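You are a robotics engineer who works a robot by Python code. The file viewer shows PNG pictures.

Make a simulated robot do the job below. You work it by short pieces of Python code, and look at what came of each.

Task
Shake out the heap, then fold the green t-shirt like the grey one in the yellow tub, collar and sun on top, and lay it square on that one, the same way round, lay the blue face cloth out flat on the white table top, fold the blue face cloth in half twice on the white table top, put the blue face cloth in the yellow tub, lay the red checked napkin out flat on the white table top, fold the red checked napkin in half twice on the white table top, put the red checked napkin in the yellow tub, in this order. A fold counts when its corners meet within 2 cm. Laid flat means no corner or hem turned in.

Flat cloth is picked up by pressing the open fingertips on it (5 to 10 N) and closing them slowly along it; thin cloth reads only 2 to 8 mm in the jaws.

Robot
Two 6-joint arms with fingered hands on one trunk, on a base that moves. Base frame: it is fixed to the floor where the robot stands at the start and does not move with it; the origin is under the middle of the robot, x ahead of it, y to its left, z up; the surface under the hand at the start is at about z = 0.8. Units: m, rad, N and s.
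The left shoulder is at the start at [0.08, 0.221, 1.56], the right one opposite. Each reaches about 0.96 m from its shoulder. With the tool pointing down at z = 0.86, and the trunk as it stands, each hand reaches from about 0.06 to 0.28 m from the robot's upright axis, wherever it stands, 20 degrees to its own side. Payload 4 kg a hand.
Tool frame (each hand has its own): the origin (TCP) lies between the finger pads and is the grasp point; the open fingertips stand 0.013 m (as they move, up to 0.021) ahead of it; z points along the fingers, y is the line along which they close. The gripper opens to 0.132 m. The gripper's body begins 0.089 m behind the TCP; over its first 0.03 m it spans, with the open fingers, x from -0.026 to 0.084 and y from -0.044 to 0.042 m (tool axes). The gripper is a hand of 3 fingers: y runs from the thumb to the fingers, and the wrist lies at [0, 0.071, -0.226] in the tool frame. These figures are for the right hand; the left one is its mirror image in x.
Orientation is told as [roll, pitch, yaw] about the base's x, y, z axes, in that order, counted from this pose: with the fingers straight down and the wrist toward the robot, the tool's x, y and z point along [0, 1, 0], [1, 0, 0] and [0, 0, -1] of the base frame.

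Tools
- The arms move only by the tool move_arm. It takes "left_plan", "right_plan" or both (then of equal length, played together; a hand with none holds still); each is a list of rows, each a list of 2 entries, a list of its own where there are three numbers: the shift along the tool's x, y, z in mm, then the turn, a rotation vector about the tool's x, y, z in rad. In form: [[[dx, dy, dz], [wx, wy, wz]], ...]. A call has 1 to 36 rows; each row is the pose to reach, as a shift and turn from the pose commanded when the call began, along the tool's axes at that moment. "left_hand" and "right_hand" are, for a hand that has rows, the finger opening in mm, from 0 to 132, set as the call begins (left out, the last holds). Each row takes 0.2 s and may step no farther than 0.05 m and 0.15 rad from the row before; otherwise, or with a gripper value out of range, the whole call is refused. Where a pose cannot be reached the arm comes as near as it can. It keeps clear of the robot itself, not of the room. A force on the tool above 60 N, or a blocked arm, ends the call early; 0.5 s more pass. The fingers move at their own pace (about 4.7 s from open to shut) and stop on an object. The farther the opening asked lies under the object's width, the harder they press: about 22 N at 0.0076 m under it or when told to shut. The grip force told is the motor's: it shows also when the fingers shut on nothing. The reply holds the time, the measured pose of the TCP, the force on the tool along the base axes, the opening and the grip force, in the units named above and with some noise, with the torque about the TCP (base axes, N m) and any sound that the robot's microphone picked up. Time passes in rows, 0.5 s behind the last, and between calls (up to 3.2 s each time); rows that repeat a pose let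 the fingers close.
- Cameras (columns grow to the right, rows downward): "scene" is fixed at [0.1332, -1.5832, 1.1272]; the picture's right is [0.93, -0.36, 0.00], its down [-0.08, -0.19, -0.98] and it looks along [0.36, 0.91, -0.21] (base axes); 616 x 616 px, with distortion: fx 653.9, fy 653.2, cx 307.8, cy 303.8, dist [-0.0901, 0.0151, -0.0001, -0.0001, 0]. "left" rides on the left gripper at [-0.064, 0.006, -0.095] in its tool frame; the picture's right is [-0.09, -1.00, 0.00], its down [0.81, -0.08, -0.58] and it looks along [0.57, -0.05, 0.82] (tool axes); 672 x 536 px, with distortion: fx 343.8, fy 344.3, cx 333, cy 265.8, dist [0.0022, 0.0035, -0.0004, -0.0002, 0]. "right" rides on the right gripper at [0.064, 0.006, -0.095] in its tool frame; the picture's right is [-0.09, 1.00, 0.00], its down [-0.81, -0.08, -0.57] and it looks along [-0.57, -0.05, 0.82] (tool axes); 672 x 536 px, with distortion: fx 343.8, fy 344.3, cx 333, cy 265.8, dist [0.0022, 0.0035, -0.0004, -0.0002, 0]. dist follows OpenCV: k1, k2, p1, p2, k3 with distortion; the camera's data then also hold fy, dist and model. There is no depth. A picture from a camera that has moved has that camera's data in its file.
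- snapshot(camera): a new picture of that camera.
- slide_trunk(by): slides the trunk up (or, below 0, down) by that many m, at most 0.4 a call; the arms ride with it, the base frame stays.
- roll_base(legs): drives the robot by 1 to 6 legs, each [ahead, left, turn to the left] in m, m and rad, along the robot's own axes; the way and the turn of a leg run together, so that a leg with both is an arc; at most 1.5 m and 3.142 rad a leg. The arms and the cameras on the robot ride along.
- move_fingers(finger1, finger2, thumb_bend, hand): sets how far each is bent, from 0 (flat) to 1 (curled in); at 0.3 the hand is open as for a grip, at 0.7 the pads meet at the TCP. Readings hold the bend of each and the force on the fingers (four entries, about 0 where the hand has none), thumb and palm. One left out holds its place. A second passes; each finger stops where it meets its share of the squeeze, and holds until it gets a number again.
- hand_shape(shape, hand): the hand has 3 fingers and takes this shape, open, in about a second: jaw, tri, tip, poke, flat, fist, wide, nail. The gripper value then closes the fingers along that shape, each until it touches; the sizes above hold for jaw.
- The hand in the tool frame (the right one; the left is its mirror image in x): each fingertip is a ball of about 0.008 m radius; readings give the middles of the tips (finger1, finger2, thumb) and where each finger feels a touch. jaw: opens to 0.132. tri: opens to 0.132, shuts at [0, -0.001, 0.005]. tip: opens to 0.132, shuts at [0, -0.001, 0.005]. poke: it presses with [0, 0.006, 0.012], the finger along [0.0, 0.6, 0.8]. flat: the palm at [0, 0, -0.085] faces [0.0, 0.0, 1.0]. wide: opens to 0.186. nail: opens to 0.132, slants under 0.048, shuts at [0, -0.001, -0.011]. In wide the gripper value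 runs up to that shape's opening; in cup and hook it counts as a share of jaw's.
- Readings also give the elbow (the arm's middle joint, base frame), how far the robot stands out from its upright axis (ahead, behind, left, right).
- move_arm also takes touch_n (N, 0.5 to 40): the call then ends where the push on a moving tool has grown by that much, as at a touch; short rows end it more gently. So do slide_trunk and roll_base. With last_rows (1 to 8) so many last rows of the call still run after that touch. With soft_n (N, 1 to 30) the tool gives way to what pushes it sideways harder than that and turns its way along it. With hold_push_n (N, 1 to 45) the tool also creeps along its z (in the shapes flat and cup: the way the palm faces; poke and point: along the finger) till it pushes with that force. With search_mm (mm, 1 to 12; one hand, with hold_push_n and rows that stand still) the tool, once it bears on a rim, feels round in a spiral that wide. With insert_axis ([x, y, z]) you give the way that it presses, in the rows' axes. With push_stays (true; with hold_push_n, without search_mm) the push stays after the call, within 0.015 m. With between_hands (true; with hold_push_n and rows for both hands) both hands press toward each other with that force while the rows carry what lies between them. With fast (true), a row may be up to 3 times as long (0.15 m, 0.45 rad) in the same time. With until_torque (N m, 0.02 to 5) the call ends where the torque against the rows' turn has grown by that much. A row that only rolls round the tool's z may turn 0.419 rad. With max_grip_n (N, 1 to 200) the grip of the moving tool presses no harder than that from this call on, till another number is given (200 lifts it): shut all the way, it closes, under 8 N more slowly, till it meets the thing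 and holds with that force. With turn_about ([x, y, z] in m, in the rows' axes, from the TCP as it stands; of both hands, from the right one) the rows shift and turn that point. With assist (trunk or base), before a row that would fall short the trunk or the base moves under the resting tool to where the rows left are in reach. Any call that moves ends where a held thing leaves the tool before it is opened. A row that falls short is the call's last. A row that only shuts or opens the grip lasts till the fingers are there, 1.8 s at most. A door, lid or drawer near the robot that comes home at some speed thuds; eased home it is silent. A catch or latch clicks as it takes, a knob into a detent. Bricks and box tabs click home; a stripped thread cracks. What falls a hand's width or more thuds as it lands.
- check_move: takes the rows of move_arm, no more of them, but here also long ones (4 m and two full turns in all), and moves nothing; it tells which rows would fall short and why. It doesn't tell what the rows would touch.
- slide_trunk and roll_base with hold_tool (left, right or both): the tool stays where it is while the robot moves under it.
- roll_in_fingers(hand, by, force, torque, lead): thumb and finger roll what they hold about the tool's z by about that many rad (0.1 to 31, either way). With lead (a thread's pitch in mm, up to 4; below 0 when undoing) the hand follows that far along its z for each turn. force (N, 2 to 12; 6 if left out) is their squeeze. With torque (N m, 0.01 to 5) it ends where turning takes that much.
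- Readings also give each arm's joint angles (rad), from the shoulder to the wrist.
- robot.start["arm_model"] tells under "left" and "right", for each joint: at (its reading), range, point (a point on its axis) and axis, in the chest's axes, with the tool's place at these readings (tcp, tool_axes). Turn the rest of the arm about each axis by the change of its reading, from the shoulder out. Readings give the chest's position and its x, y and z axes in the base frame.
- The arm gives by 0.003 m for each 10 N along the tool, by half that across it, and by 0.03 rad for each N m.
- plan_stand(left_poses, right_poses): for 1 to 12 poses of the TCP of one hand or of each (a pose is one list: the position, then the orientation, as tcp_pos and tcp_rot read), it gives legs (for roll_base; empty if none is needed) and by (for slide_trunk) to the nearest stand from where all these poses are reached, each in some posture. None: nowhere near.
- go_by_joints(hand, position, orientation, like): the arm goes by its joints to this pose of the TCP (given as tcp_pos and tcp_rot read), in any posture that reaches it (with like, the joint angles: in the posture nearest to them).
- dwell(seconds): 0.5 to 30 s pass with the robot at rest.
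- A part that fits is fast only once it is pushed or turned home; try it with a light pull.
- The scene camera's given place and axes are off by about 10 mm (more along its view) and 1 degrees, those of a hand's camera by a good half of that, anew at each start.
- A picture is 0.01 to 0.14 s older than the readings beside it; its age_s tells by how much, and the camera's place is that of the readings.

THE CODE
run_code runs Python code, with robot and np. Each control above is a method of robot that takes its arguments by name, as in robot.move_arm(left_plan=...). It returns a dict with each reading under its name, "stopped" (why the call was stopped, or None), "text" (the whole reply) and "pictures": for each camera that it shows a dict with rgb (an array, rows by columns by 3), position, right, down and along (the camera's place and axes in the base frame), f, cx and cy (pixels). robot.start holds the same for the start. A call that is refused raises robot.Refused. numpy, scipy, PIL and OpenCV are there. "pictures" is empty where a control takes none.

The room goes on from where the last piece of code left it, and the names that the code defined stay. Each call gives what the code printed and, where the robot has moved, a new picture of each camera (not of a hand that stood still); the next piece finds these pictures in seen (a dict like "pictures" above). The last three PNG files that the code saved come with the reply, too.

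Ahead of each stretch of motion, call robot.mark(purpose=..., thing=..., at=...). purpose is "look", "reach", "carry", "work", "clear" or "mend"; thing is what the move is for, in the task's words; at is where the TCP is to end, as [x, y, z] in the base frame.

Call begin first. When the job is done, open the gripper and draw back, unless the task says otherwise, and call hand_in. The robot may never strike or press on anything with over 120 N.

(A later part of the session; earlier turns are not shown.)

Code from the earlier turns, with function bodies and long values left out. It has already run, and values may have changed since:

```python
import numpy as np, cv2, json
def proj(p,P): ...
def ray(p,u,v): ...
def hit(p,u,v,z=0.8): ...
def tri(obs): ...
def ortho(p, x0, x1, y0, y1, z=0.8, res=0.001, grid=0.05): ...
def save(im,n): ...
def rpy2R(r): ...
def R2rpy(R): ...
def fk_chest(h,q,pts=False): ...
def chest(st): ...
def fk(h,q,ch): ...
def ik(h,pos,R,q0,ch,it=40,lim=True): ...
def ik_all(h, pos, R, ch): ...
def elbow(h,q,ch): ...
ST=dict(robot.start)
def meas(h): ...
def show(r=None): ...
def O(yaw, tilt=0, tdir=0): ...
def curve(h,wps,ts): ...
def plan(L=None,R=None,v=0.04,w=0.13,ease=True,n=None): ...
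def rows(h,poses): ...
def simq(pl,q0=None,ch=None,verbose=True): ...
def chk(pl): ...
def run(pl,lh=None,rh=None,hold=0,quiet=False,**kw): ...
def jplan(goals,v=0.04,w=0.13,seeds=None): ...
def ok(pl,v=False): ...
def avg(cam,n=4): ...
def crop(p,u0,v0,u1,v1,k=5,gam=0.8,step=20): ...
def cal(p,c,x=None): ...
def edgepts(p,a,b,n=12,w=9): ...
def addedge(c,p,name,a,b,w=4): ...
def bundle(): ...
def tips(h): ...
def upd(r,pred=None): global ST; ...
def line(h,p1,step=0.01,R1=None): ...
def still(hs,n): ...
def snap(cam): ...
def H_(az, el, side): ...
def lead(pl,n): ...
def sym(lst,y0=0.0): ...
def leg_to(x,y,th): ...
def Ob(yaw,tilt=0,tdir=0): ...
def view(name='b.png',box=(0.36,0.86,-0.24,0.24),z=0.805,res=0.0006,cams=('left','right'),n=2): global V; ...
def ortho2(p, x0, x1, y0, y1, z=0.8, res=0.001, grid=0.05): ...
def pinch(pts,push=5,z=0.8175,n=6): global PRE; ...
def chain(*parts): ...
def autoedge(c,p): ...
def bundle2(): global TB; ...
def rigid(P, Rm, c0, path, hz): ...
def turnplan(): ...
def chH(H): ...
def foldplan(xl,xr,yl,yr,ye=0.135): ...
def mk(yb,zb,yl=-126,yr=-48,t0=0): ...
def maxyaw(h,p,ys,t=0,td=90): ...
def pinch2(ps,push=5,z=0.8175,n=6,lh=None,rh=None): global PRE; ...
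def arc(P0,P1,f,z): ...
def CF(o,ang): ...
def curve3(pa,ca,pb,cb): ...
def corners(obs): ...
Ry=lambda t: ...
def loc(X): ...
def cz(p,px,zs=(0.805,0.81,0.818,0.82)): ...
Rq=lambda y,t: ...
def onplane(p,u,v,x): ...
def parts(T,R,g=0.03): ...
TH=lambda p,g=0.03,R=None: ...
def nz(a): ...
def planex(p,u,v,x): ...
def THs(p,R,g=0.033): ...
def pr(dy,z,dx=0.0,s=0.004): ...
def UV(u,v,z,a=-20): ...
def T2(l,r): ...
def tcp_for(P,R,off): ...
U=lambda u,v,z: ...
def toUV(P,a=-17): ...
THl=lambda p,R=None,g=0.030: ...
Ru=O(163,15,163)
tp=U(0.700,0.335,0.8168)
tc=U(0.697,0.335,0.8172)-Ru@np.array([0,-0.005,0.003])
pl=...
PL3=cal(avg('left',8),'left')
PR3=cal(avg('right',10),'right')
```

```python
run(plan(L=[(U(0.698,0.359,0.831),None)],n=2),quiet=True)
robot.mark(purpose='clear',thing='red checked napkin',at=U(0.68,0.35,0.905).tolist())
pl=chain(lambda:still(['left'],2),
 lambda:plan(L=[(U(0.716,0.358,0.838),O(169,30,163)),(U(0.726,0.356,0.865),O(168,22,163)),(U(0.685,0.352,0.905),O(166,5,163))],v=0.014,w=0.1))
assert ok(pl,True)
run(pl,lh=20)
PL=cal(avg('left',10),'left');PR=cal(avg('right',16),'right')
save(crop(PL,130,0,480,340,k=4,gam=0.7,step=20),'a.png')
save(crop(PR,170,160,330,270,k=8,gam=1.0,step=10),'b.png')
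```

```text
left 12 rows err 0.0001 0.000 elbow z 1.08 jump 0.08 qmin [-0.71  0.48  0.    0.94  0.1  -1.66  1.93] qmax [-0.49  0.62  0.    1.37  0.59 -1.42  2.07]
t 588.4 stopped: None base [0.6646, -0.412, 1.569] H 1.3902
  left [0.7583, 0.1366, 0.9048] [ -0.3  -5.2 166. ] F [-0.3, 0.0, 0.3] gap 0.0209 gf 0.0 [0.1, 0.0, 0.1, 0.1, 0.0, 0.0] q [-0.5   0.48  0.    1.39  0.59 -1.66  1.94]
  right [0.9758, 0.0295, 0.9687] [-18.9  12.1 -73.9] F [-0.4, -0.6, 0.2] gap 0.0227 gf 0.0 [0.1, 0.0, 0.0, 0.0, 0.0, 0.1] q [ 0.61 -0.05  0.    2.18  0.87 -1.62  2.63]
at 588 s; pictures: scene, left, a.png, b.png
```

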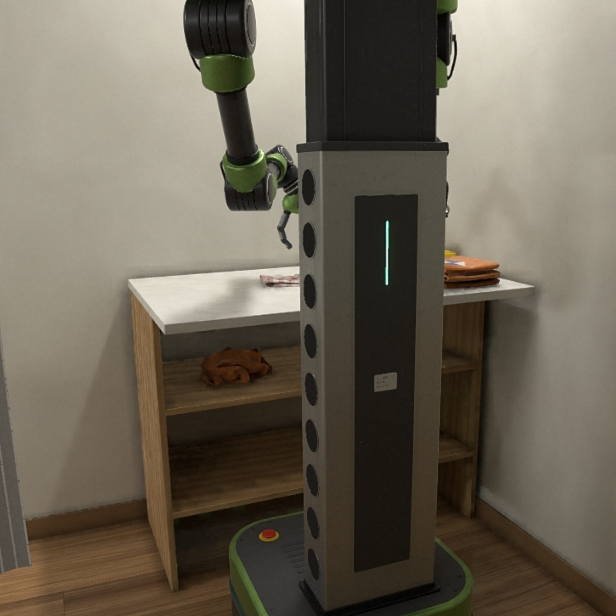

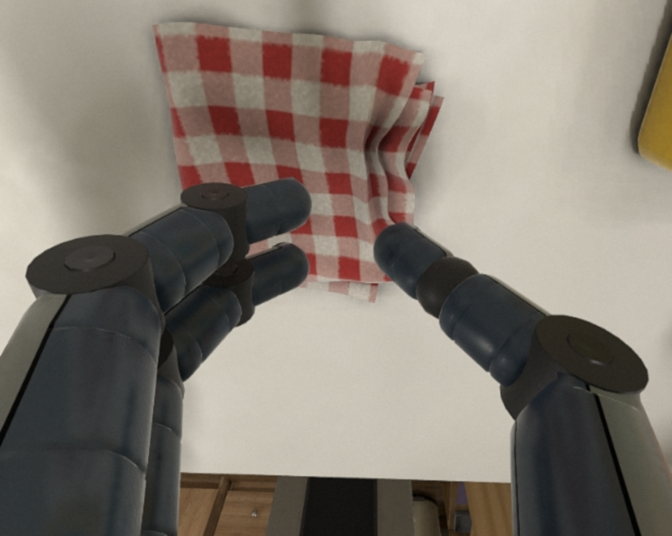

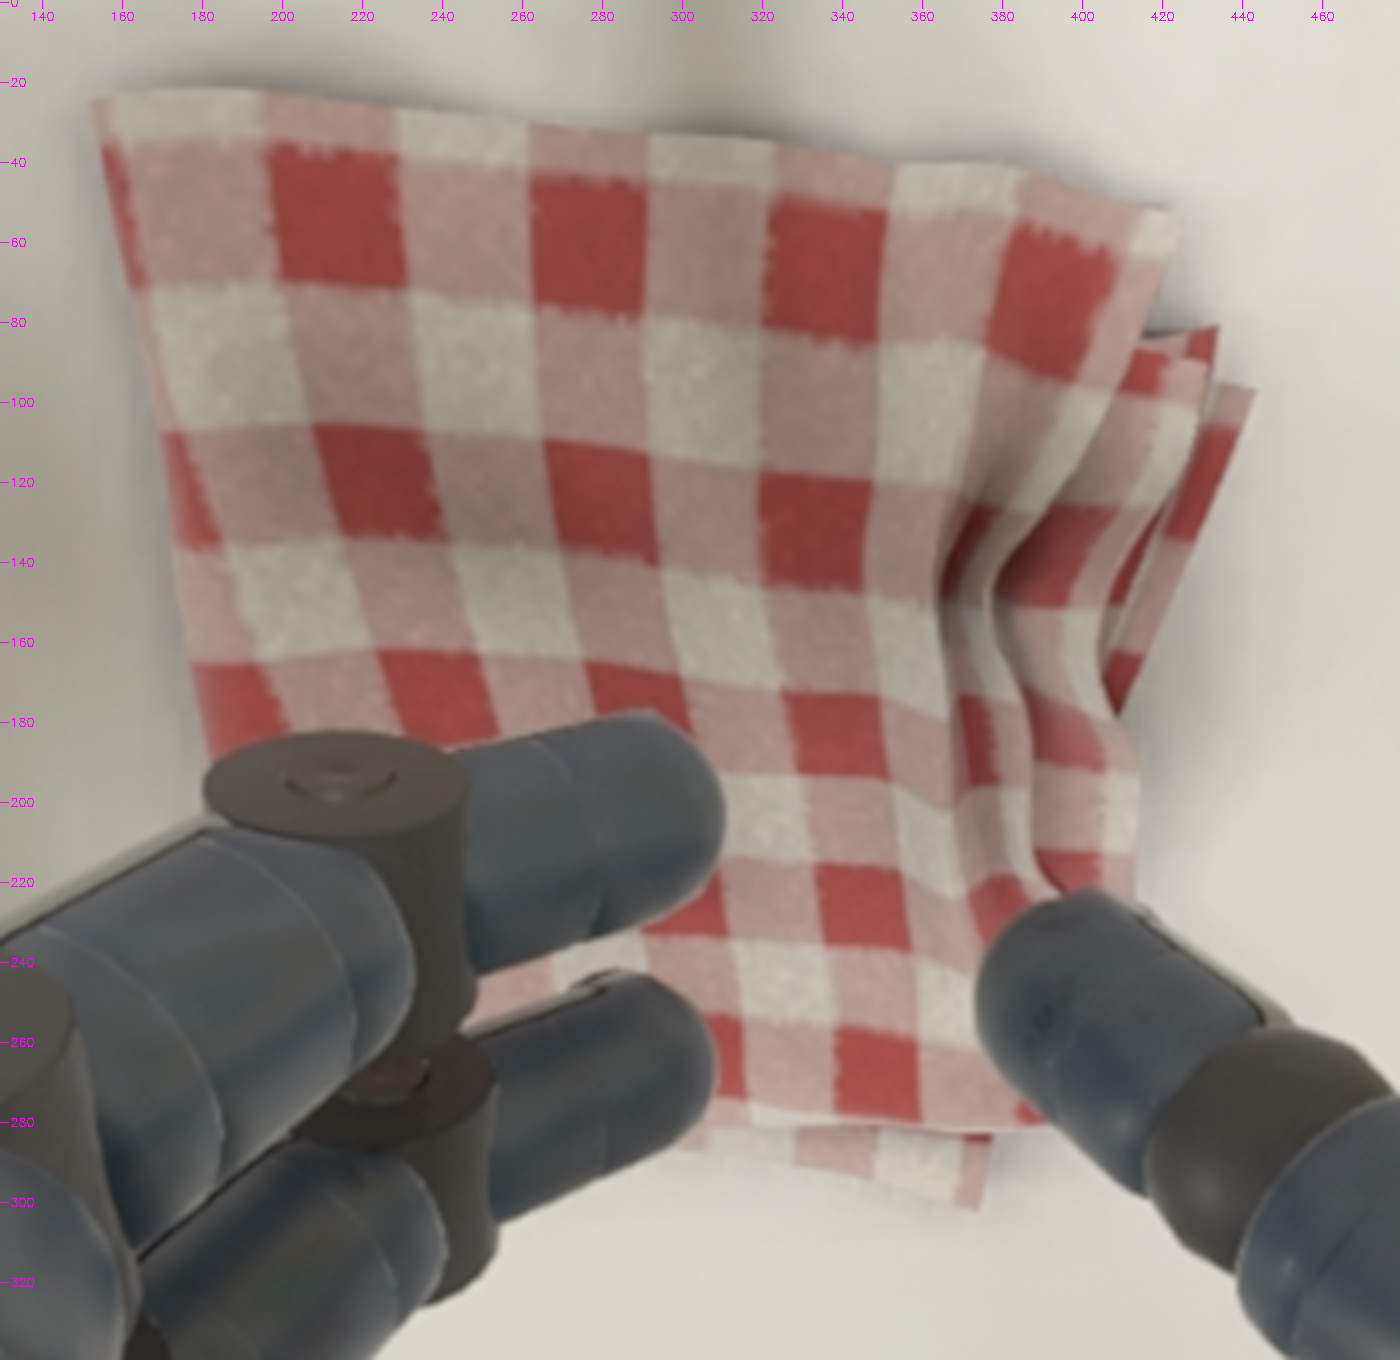

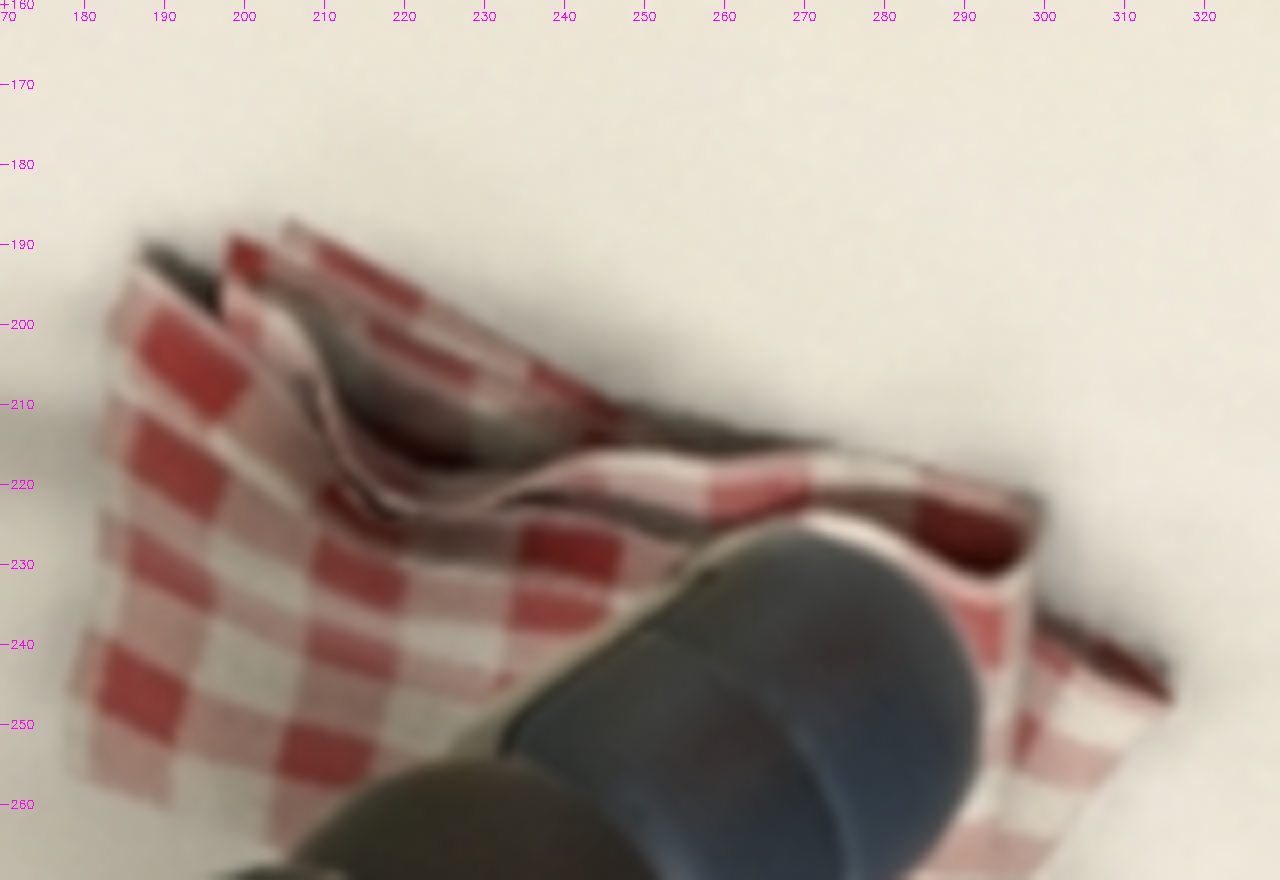

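```python
X=[]
for nm,l,r in (('C',(443.5,96.5),(205.5,186.5)),('B',(434.5,80),(198,188.5)),('A',(431.5,89.5),(197.5,197)),('D',(424,52.5),(186.5,193))):
    P,e=T2(l,r);X.append(P);print(nm,P,toUV(P),e)
X=np.array(X)
print((np.linalg.norm(X[:,None,:2]-X[None,:,:2],axis=2)*1000).round(0));print((np.linalg.norm(X[:,None]-X[None,:],axis=2)*1000).round(0))
print('bot tube',toUV(T2((374,302),(316.5,247))[0]),'top tube',toUV(hit(PR,298,228,0.812)),'spine far',toUV(hit(PL,152,24,0.815)))
```

```text
C [0.8034 0.16   0.7998] [0.7215 0.3879 0.7998] 0.1
B [0.7987 0.1681 0.8009] [0.7147 0.3943 0.8009] 0.0
A [0.7961 0.1653 0.81  ] [0.713  0.3908 0.81  ] 0.2
D [0.7926 0.1799 0.8055] [0.7054 0.4038 0.8055] 2.0
[[ 0.  9.  9. 23.]
 [ 9.  0.  4. 13.]
 [ 9.  4.  0. 15.]
 [23. 13. 15.  0.]]
[[ 0.  9. 14. 23.]
 [ 9.  0. 10. 14.]
 [14. 10.  0. 16.]
 [23. 14. 16.  0.]]
bot tube [0.7171 0.2542 0.8065] top tube [0.7404 0.2862 0.812 ] spine far [0.5823 0.3951 0.815 ]
at 588 s; pictures: none, as the robot has not moved
```

```python
for nm,l,r in (('A s20',(418,127),(210.5,209)),('A s35',(406,152),(218,222)),('A s50',(409,178),(235,219)),('A s65',(414,193),(245,216)),('D s20',(407,99),(200,200)),('D s35',(390,128),(209,213)),('D s50',(378,150),(219,223)),('D s65',(384,175),(235,222))):
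    P,e=T2(l,r);print(nm,toUV(P),e)
```

```text
A s20 [0.7109 0.3745 0.8155] 0.2
A s35 [0.7071 0.3632 0.8237] 2.1
A s50 [0.7136 0.3487 0.8159] 1.3
A s65 [0.7197 0.3401 0.8115] 0.1
D s20 [0.7038 0.3864 0.8058] 5.3
D s35 [0.6983 0.3732 0.8127] 4.9
D s50 [0.6945 0.361  0.8161] 1.5
D s65 [0.7011 0.3467 0.8106] 0.5
at 588 s; pictures: none, as the robot has not moved
```

```python
Ru=O(166,22,163)
w0=THl(U(0.731,0.361,0.835),Ru);w1=THl(U(0.722,0.361,0.8145),Ru);w2=THl(U(0.697,0.361,0.8155),Ru)
robot.mark(purpose='mend',thing='red checked napkin',at=w2.tolist())
pl=chain(lambda:plan(L=[(w0,Ru),(w1,None)],v=0.016,w=0.09),lambda:plan(L=[(w2,None)],n=4))
assert ok(pl,True)
run(pl,lh=30)
PL3=cal(avg('left',8),'left')
save(crop(PL3,260,60,520,360,k=4,gam=0.65,step=20),'a.png')
```

```text
left 12 rows err 0.0002 0.000 elbow z 1.08 jump 0.07 qmin [-0.65  0.49  0.    1.01  0.28 -1.65  1.91] qmax [-0.51  0.58  0.    1.35  0.57 -1.45  1.97]
t 591.3 stopped: None base [0.6646, -0.412, 1.569] H 1.3902
  left [0.7519, 0.1464, 0.8278] [ -1.1 -22.  166.2] F [-0.7, 0.5, 0.2] gap 0.0302 gf 0.1 [0.1, 0.1, 0.0, 0.1, 0.0, 0.0] q [-0.6   0.53  0.    1.08  0.29 -1.49  1.92]
  right [0.9759, 0.0295, 0.9687] [-18.9  12.1 -73.9] F [-0.2, -0.6, 0.0] gap 0.0227 gf 0.1 [0.1, 0.1, 0.1, 0.1, 0.1, 0.1] q [ 0.61 -0.05  0.    2.18  0.87 -1.62  2.63]
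at 591 s; pictures: scene, left, a.png
```

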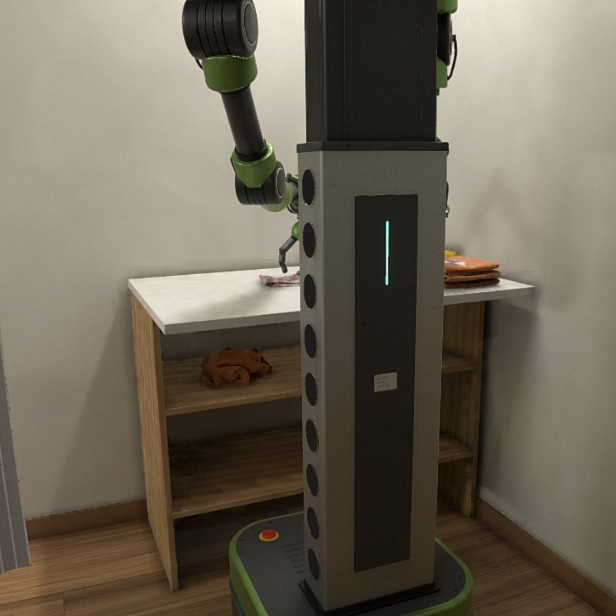

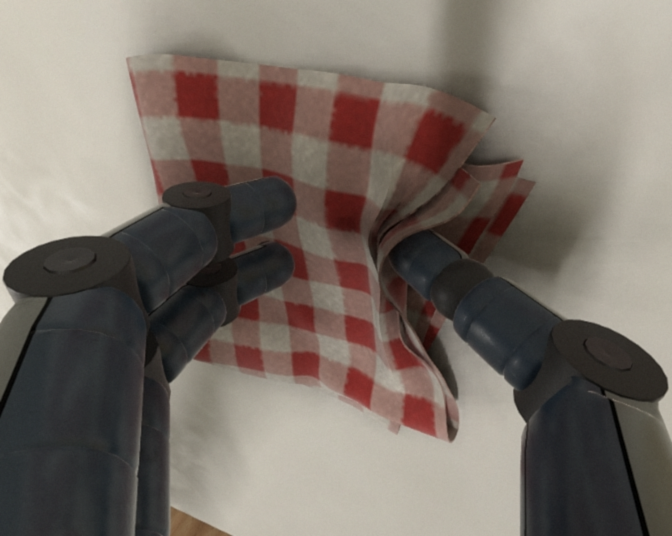

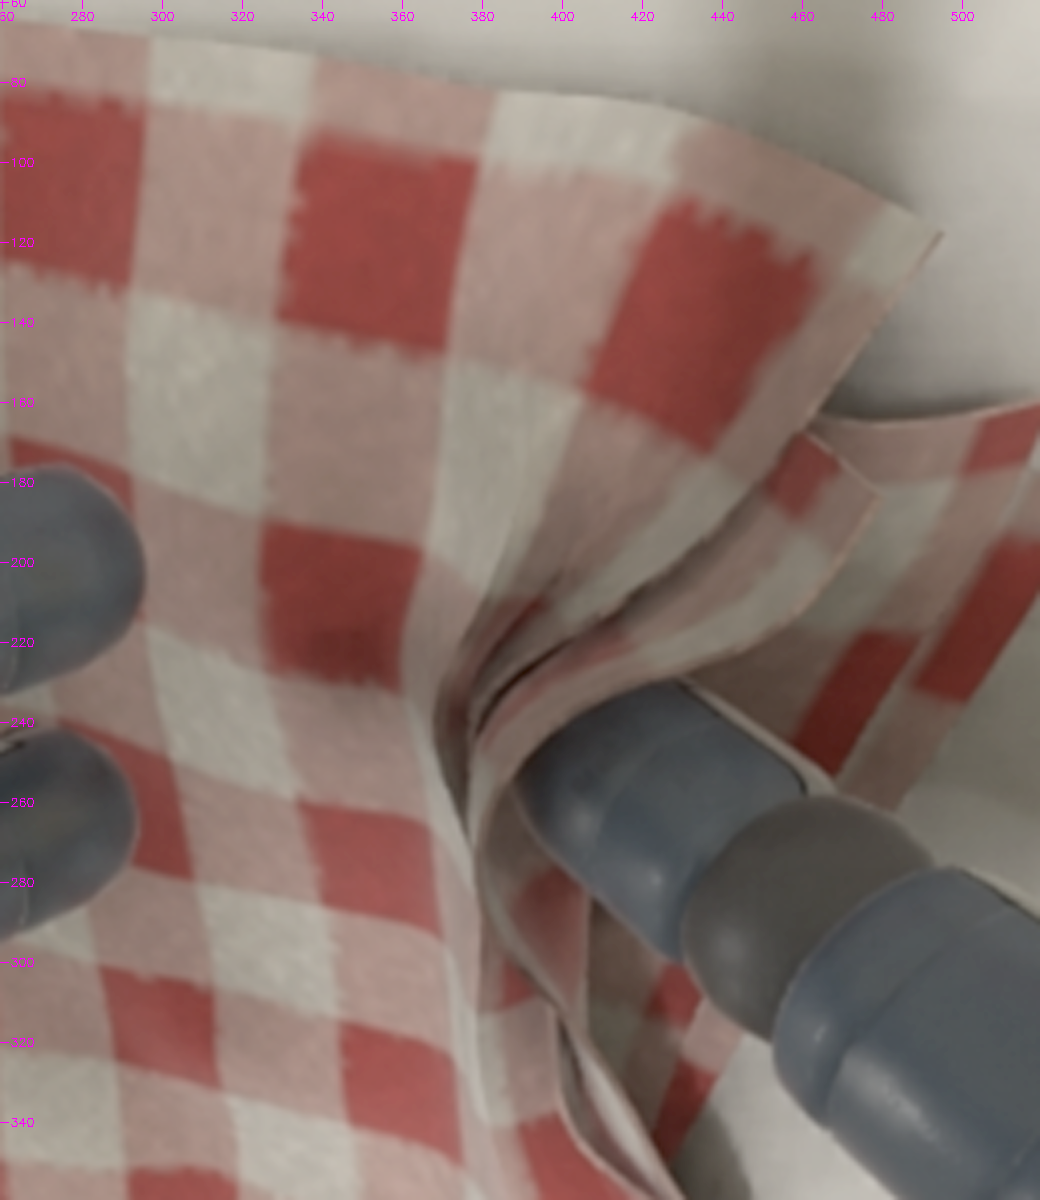

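```python
Ru=O(166,15,163)
tc=U(0.695,0.361,0.8162)-Ru@np.array([0,-0.005,0.003])
run(plan(L=[(tc,Ru)],n=5,ease=False),lh=0,hold=3,quiet=True)
print(ST['left_fingertips'],toUV(tc))
pl=plan(L=[(U(0.682,0.352,0.852),O(163,20,163)),(U(0.692,0.343,0.850),O(160,27,163)),(U(0.706,0.347,0.831),O(160,32,163))],v=0.011,w=0.08)
assert ok(pl,True)
run(pl)
PL3=cal(avg('left',8),'left');PR3=cal(avg('right',10),'right')
save(crop(PL3,100,0,520,460,k=3,gam=0.65,step=20),'a.png')
save(crop(PR3,170,160,340,290,k=7,gam=1.0,step=10),'b.png')
```

```text
[[-0.0124, 0.0047, 0.006], [0.0121, 0.0053, 0.0053], [-0.0003, -0.0061, 0.0045]] [0.691  0.3607 0.8204]
left 9 rows err 0.0001 0.000 elbow z 1.09 jump 0.08 qmin [-0.71  0.53  0.    0.92  0.14 -1.6   1.87] qmax [-0.57  0.62  0.    1.16  0.41 -1.45  1.94]
t 595.9 stopped: None base [0.6646, -0.412, 1.569] H 1.3902
  left [0.7762, 0.1253, 0.8312] [  2.  -31.9 159.2] F [-0.9, 0.0, 0.3] gap 0.0 gf 22.0 [0.0, 0.0, 0.0, 0.2, 0.0, 0.1] q [-0.72  0.61  0.    0.95  0.14 -1.53  1.94]
  right [0.9757, 0.0295, 0.9688] [-18.9  12.1 -73.9] F [-0.1, -0.9, -0.3] gap 0.0227 gf 0.0 [0.1, 0.0, 0.1, 0.0, 0.0, 0.1] q [ 0.61 -0.05  0.    2.18  0.87 -1.62  2.63]
at 599 s; pictures: scene, left, a.png, b.png
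```

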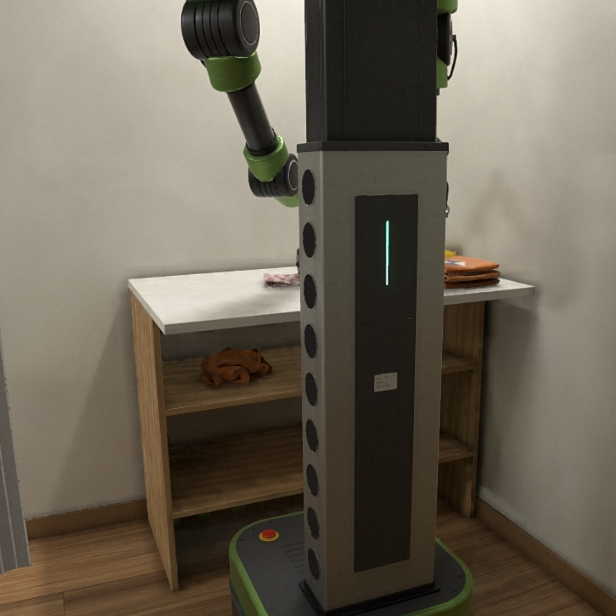

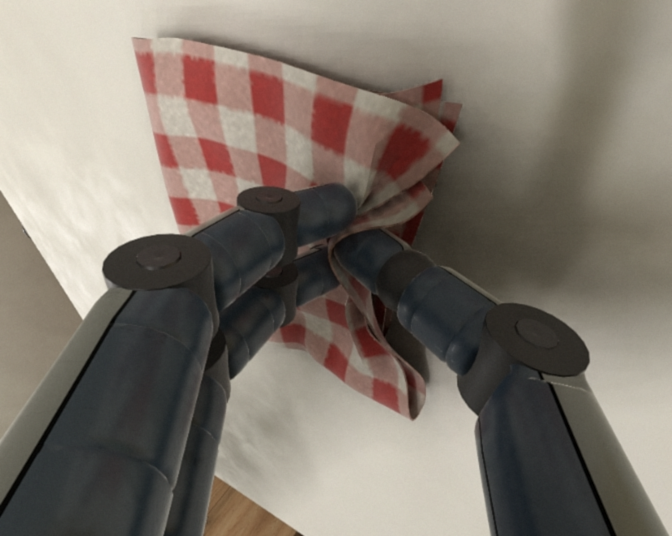

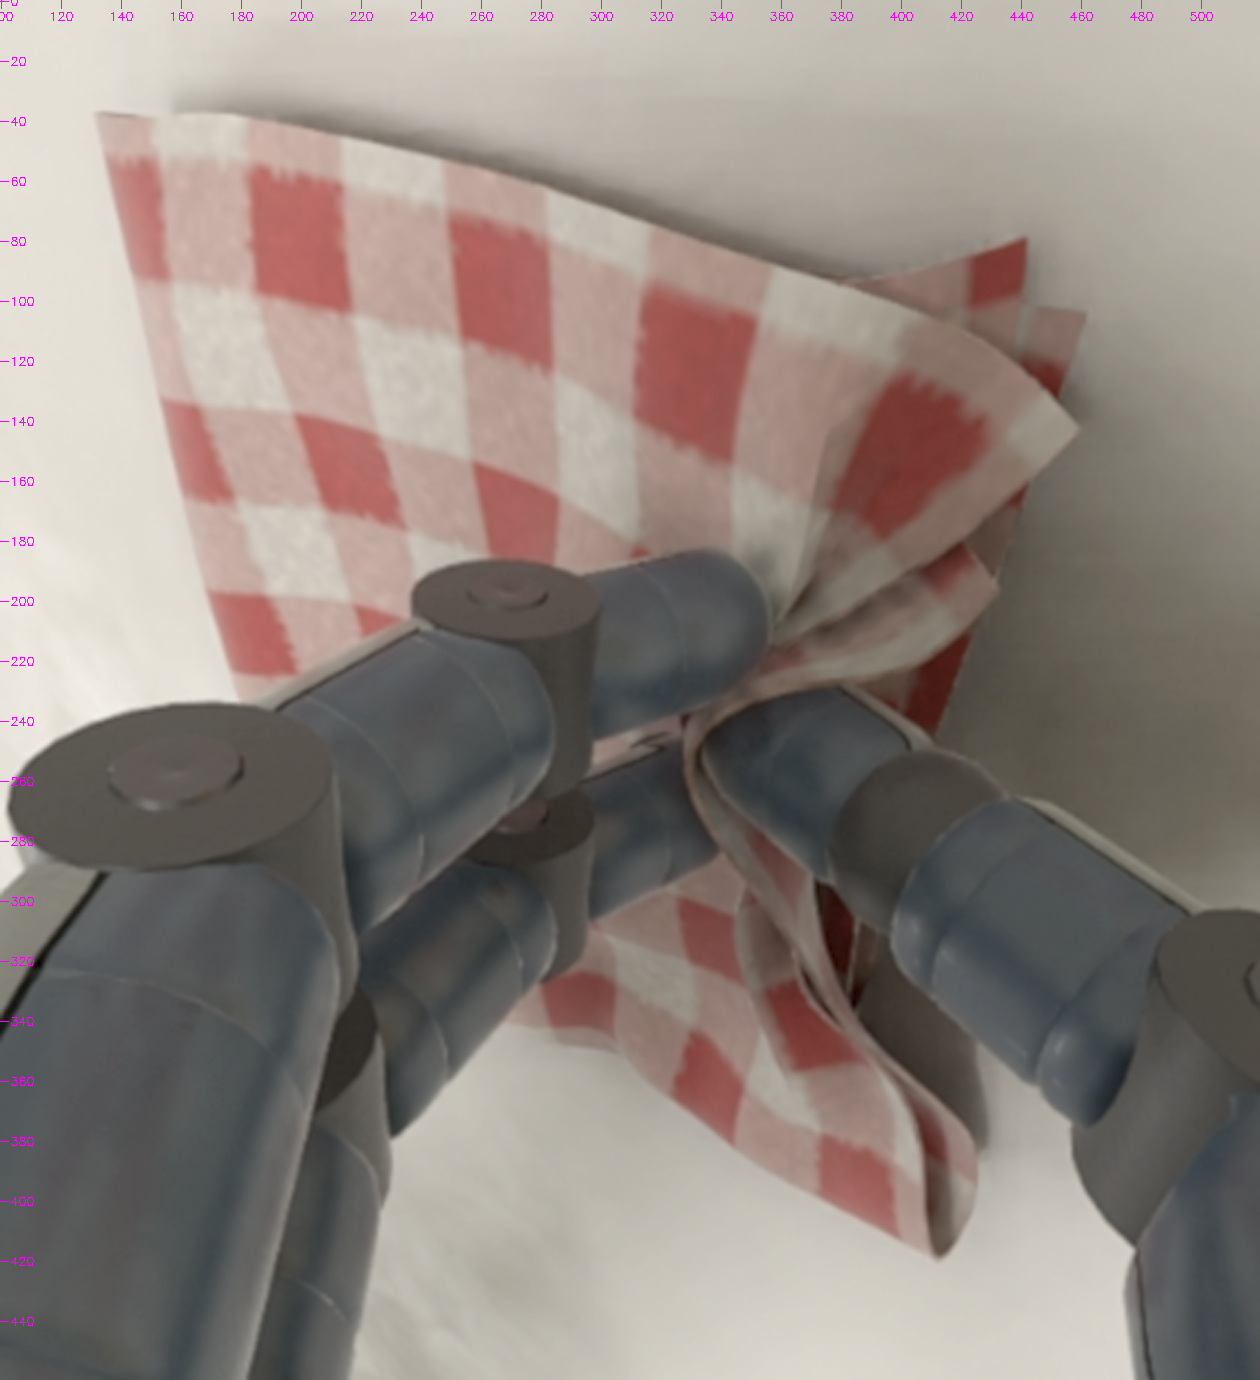

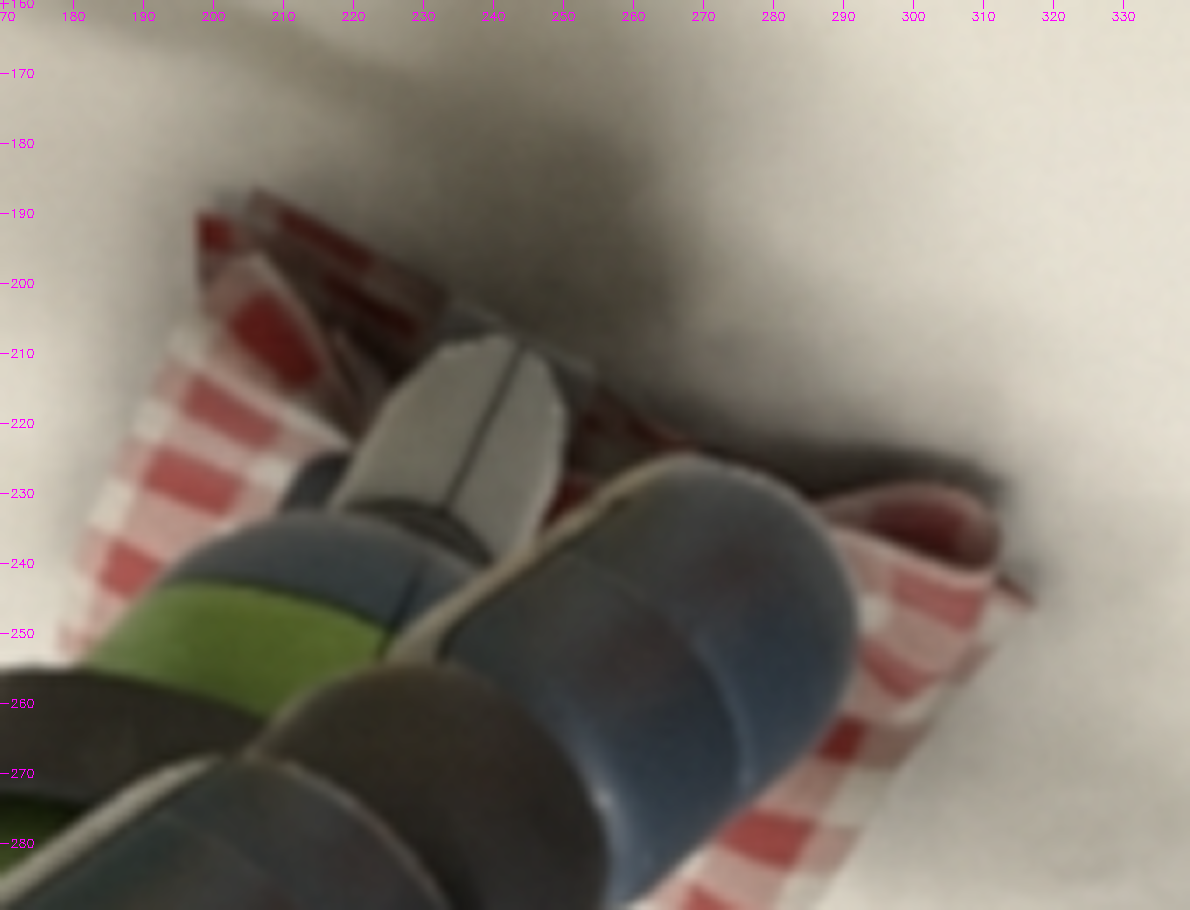

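```python
for nm,l,r in (('C',(462,103),(206,186)),('B',(442,78),(197.5,190)),('D',(460,142),(206,195)),('tube',(412,420),(311,241))):
    P,e=tri([(PL3,*l),(PR3,*r)]);print(nm,toUV(P),np.round(np.linalg.norm(e),1))
print('A',[toUV(hit(PL3,432.5,196,z)) for z in (0.82,0.825)])
```

```text
C [0.7223 0.3877 0.7996] 0.4
B [0.7165 0.3937 0.8045] 0.6
D [0.7282 0.3819 0.8154] 3.5
tube [0.7384 0.2681 0.8192] 0.5
A [array([0.7252, 0.367 , 0.82  ]), array([0.7265, 0.3691, 0.825 ])]
at 599 s; pictures: none, as the robot has not moved
```

```python
run(plan(L=[(U(0.703,0.350,0.831),None)],n=2),quiet=True)
robot.mark(purpose='clear',thing='red checked napkin',at=U(0.685,0.352,0.905).tolist())
pl=chain(lambda:still(['left'],2),
 lambda:plan(L=[(U(0.721,0.350,0.838),O(161,30,163)),(U(0.731,0.350,0.865),O(163,22,163)),(U(0.685,0.352,0.905),O(166,5,163))],v=0.014,w=0.1))
assert ok(pl,True)
run(pl,lh=20)
PL=cal(avg('left',10),'left');PR=cal(avg('right',16),'right')
save(crop(PL,130,0,480,340,k=4,gam=0.7,step=20),'a.png')
save(crop(PR,170,160,330,270,k=8,gam=1.0,step=10),'b.png')
```

```text
left 12 rows err 0.0001 0.000 elbow z 1.08 jump 0.09 qmin [-0.72  0.48  0.    0.91  0.15 -1.66  1.93] qmax [-0.49  0.64  0.    1.37  0.59 -1.5   1.98]
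t 603.1 stopped: None base [0.6646, -0.412, 1.569] H 1.3902
  left [0.7578, 0.1364, 0.9048] [ -0.3  -5.1 165.7] F [-0.5, 0.0, -0.3] gap 0.0203 gf 0.1 [0.0, 0.0, 0.0, 0.0, 0.0, 0.0] q [-0.5   0.48  0.    1.39  0.59 -1.67  1.94]
  right [0.9758, 0.0295, 0.9687] [-18.9  12.1 -73.9] F [-0.6, -0.1, 0.0] gap 0.0227 gf 0.0 [0.0, 0.1, 0.0, 0.0, 0.0, 0.0] q [ 0.61 -0.05  0.    2.18  0.87 -1.62  2.63]
at 603 s; pictures: scene, left, a.png, b.png
```

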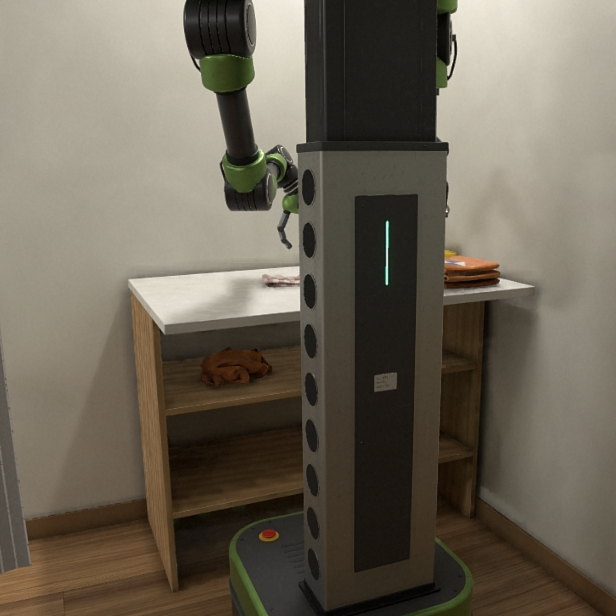

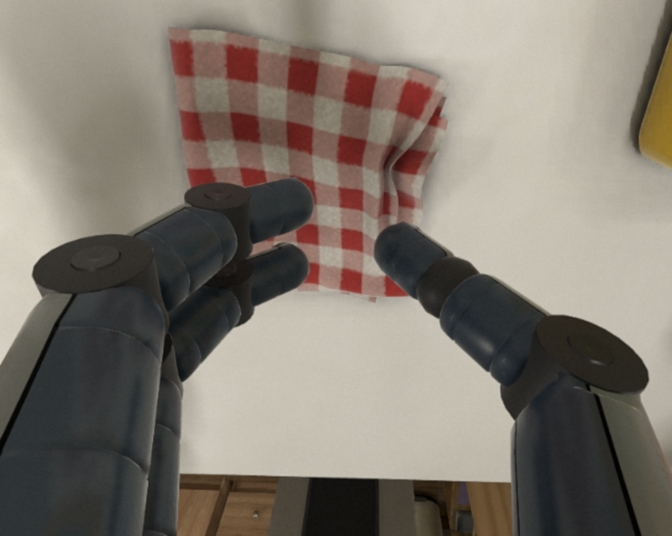

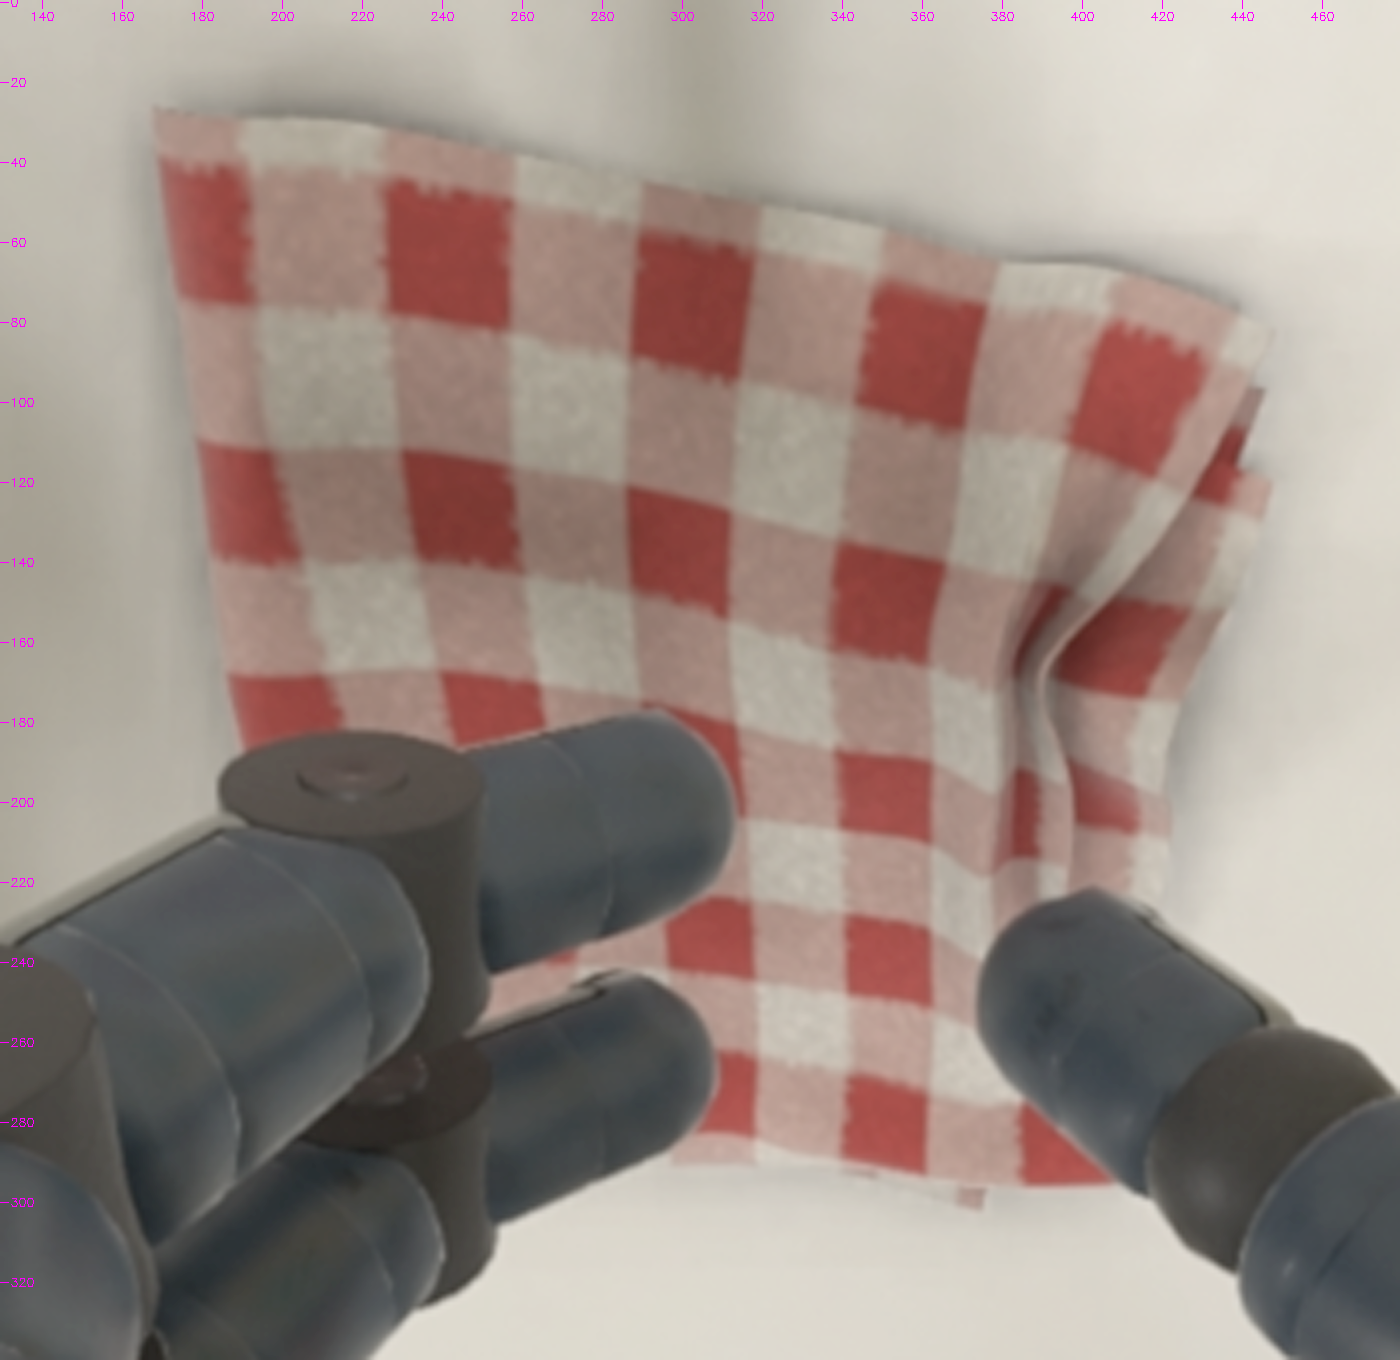

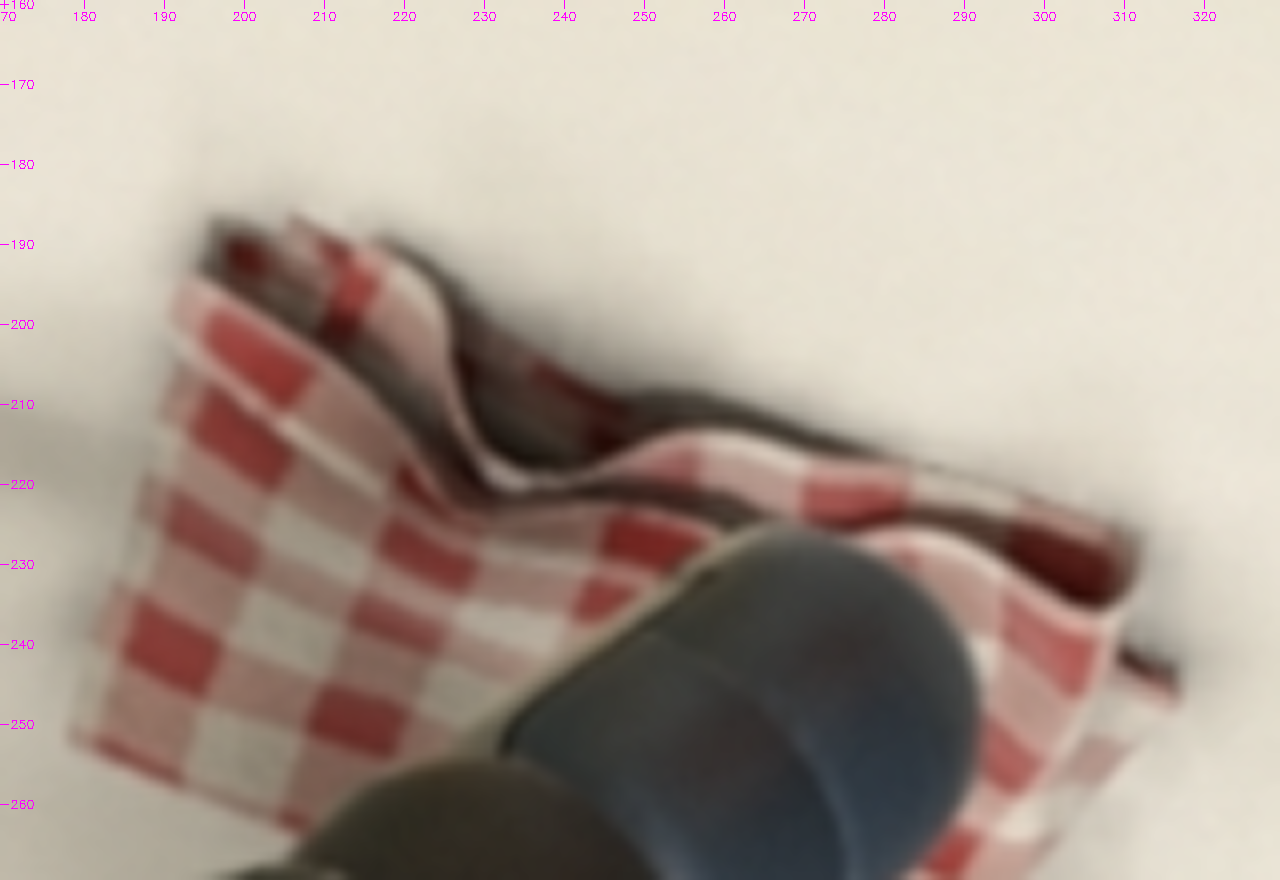

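```python
X=[]
for nm,l,r in (('C',(445.5,96),(206,186)),('A',(447.5,119.5),(215.5,189.5)),('D',(447.5,82),(193.5,193.5))):
    P,e=T2(l,r);X.append(P);print(nm,P,toUV(P),e)
Bp=hit(PR,197.5,189,0.802);print('B',toUV(Bp));X.append(Bp)
X=np.array(X)
print((np.linalg.norm(X[:,None,:2]-X[None,:,:2],axis=2)*1000).round(0));print((np.linalg.norm(X[:,None]-X[None,:],axis=2)*1000).round(0))
print('bot tube',toUV(T2((375,302),(317,247))[0]),'top tube',toUV(hit(PR,310,232,0.812)),'spine far',toUV(T2((167,26),(178,252))[0]))
for px in ((300,290),(340,293),(400,296)): print(toUV(hit(PL,*px,0.812)))
for px in ((188,180),(184,150)): print('spine',toUV(hit(PL,*px,0.812)))
save(crop(PR,170,170,340,330,k=7,gam=1.0,step=10),'b.png')
```

```text
C [0.8042 0.1596 0.7996] [0.7224 0.3878 0.7996] 0.4
A [0.8052 0.1487 0.8018] [0.7265 0.3776 0.8018] 0.5
D [0.8026 0.1675 0.8124] [0.7186 0.3948 0.8124] 0.2
B [0.7148 0.3943 0.802 ]
[[ 0. 11.  8. 10.]
 [11.  0. 19. 20.]
 [ 8. 19.  0.  4.]
 [10. 20.  4.  0.]]
[[ 0. 11. 15. 10.]
 [11.  0. 22. 20.]
 [15. 22.  0. 11.]
 [10. 20. 11.  0.]]
bot tube [0.717  0.2536 0.8061] top tube [0.7429 0.2731 0.812 ] spine far [0.5869 0.3961 0.8102]
[0.6635 0.2568 0.812 ]
[0.691  0.2606 0.812 ]
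[0.731  0.2675 0.812 ]
spine [0.5909 0.3224 0.812 ]
spine [0.5902 0.3396 0.812 ]
at 603 s; pictures: b.png
```

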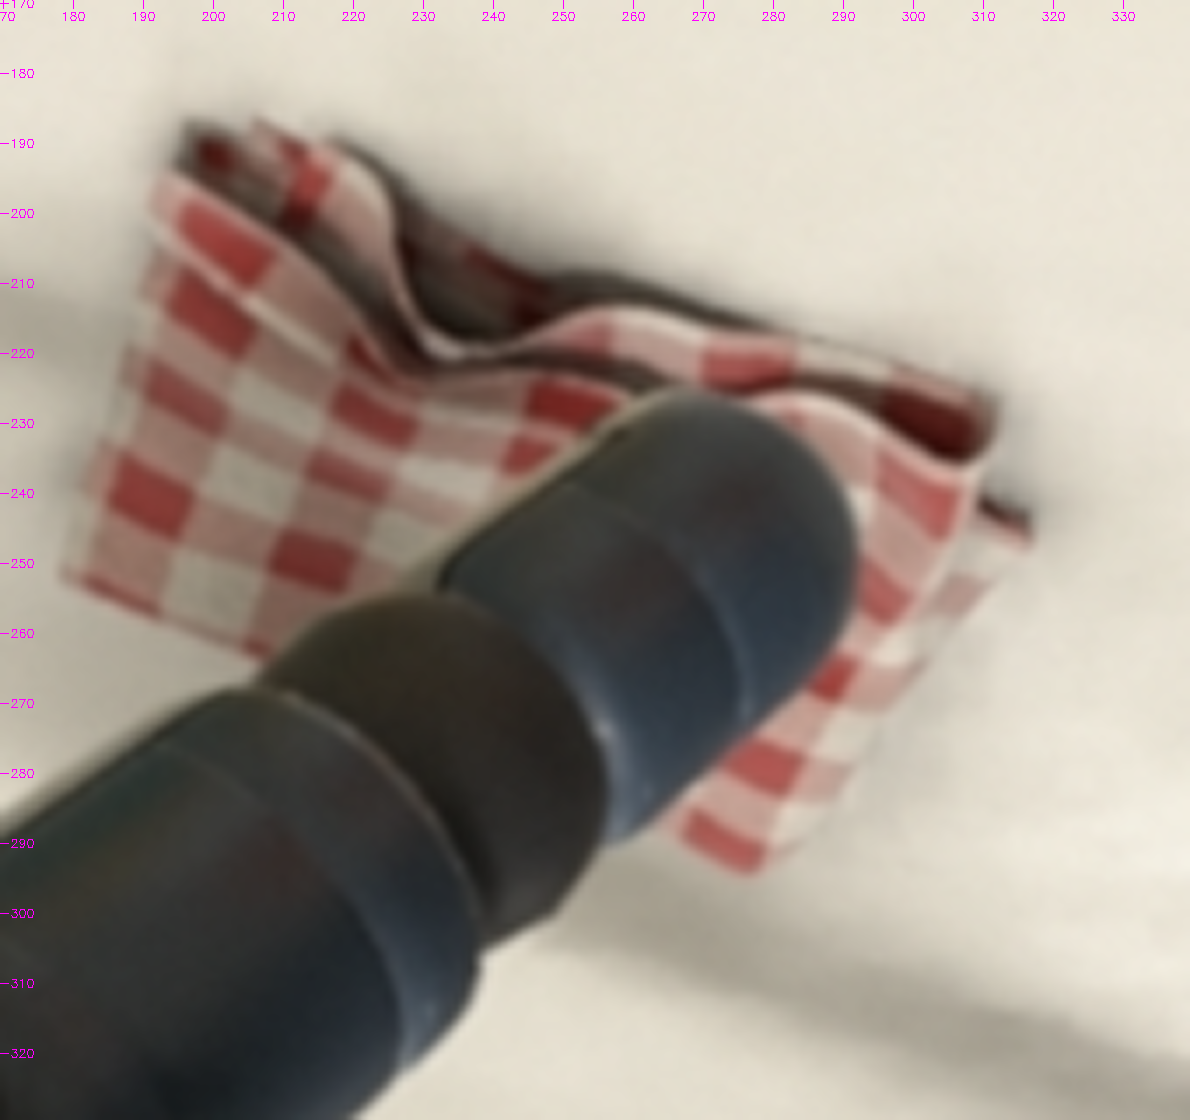

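```python
for nm,l,r in (('A s5',(446,129),(220,191)),('A s20',(436.5,151),(225.5,202)),('A s35',(424.5,174),(230.5,218)),('A s50',(423,200),(246,216)),('A s65',(422,212),(256.5,213)),('D s20',(433,119),(209,202)),('D s35',(405,149),(220,217)),('D s50',(390,171),(230,222.5))):
    P,e=T2(l,r);print(nm,toUV(P),e)
```

```text
A s5 [0.7274 0.3731 0.8017] 0.4
A s20 [0.7245 0.3634 0.8094] 0.1
A s35 [0.7194 0.3533 0.8213] 2.0
A s50 [0.7246 0.3386 0.815 ] 1.4
A s65 [0.7279 0.3296 0.8085] 2.7
D s20 [0.7171 0.3784 0.8128] 0.4
D s35 [0.707  0.3631 0.817 ] 0.7
D s50 [0.7029 0.3509 0.8154] 1.0
at 603 s; pictures: none, as the robot has not moved
```

```python
Ru=O(166,30,163)
TT=lambda u,v,z:THl(U(u,v,z),Ru,0.020)
robot.mark(purpose='work',thing='red checked napkin',at=TT(0.7205,0.357,0.8098).tolist())
pl=chain(lambda:plan(L=[(TT(0.716,0.349,0.842),Ru)],v=0.018,w=0.09),lambda:plan(L=[(TT(0.717,0.351,0.825),None),(TT(0.7205,0.357,0.8096),None)],n=5))
assert ok(pl,True)
run(pl,hold=1)
robot.mark(purpose='clear',thing='red checked napkin',at=U(0.685,0.352,0.905).tolist())
pl=plan(L=[(TT(0.7205,0.357,0.84),None),(U(0.685,0.352,0.905),O(166,5,163))],v=0.018,w=0.1)
run(pl,quiet=True)
PL=cal(avg('left',10),'left');PR=cal(avg('right',16),'right')
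save(crop(PL,330,40,480,240,k=6,gam=0.7,step=10),'a.png')
save(crop(PR,170,160,330,270,k=8,gam=1.0,step=10),'b.png')
```

```text
left 12 rows err 0.0002 0.000 elbow z 1.08 jump 0.08 qmin [-0.7   0.49  0.    0.9   0.15 -1.66  1.93] qmax [-0.51  0.62  0.    1.35  0.56 -1.42  2.02]
t 605.8 stopped: None base [0.6646, -0.412, 1.569] H 1.3902
  left [0.7793, 0.1345, 0.8237] [ -1.8 -30.1 166.8] F [-0.6, -0.5, 1.5] gap 0.0202 gf 0.0 [0.0, 0.0, 0.0, 0.0, 0.0, 0.0] q [-0.7   0.61  0.    0.94  0.14 -1.44  2.02]
  right [0.9758, 0.0295, 0.9688] [-18.9  12.1 -73.9] F [-0.3, -0.7, -0.1] gap 0.0227 gf 0.1 [0.0, 0.0, 0.1, 0.0, 0.0, 0.0] q [ 0.61 -0.05  0.    2.18  0.87 -1.62  2.63]
at 608 s; pictures: scene, a.png, b.png
```

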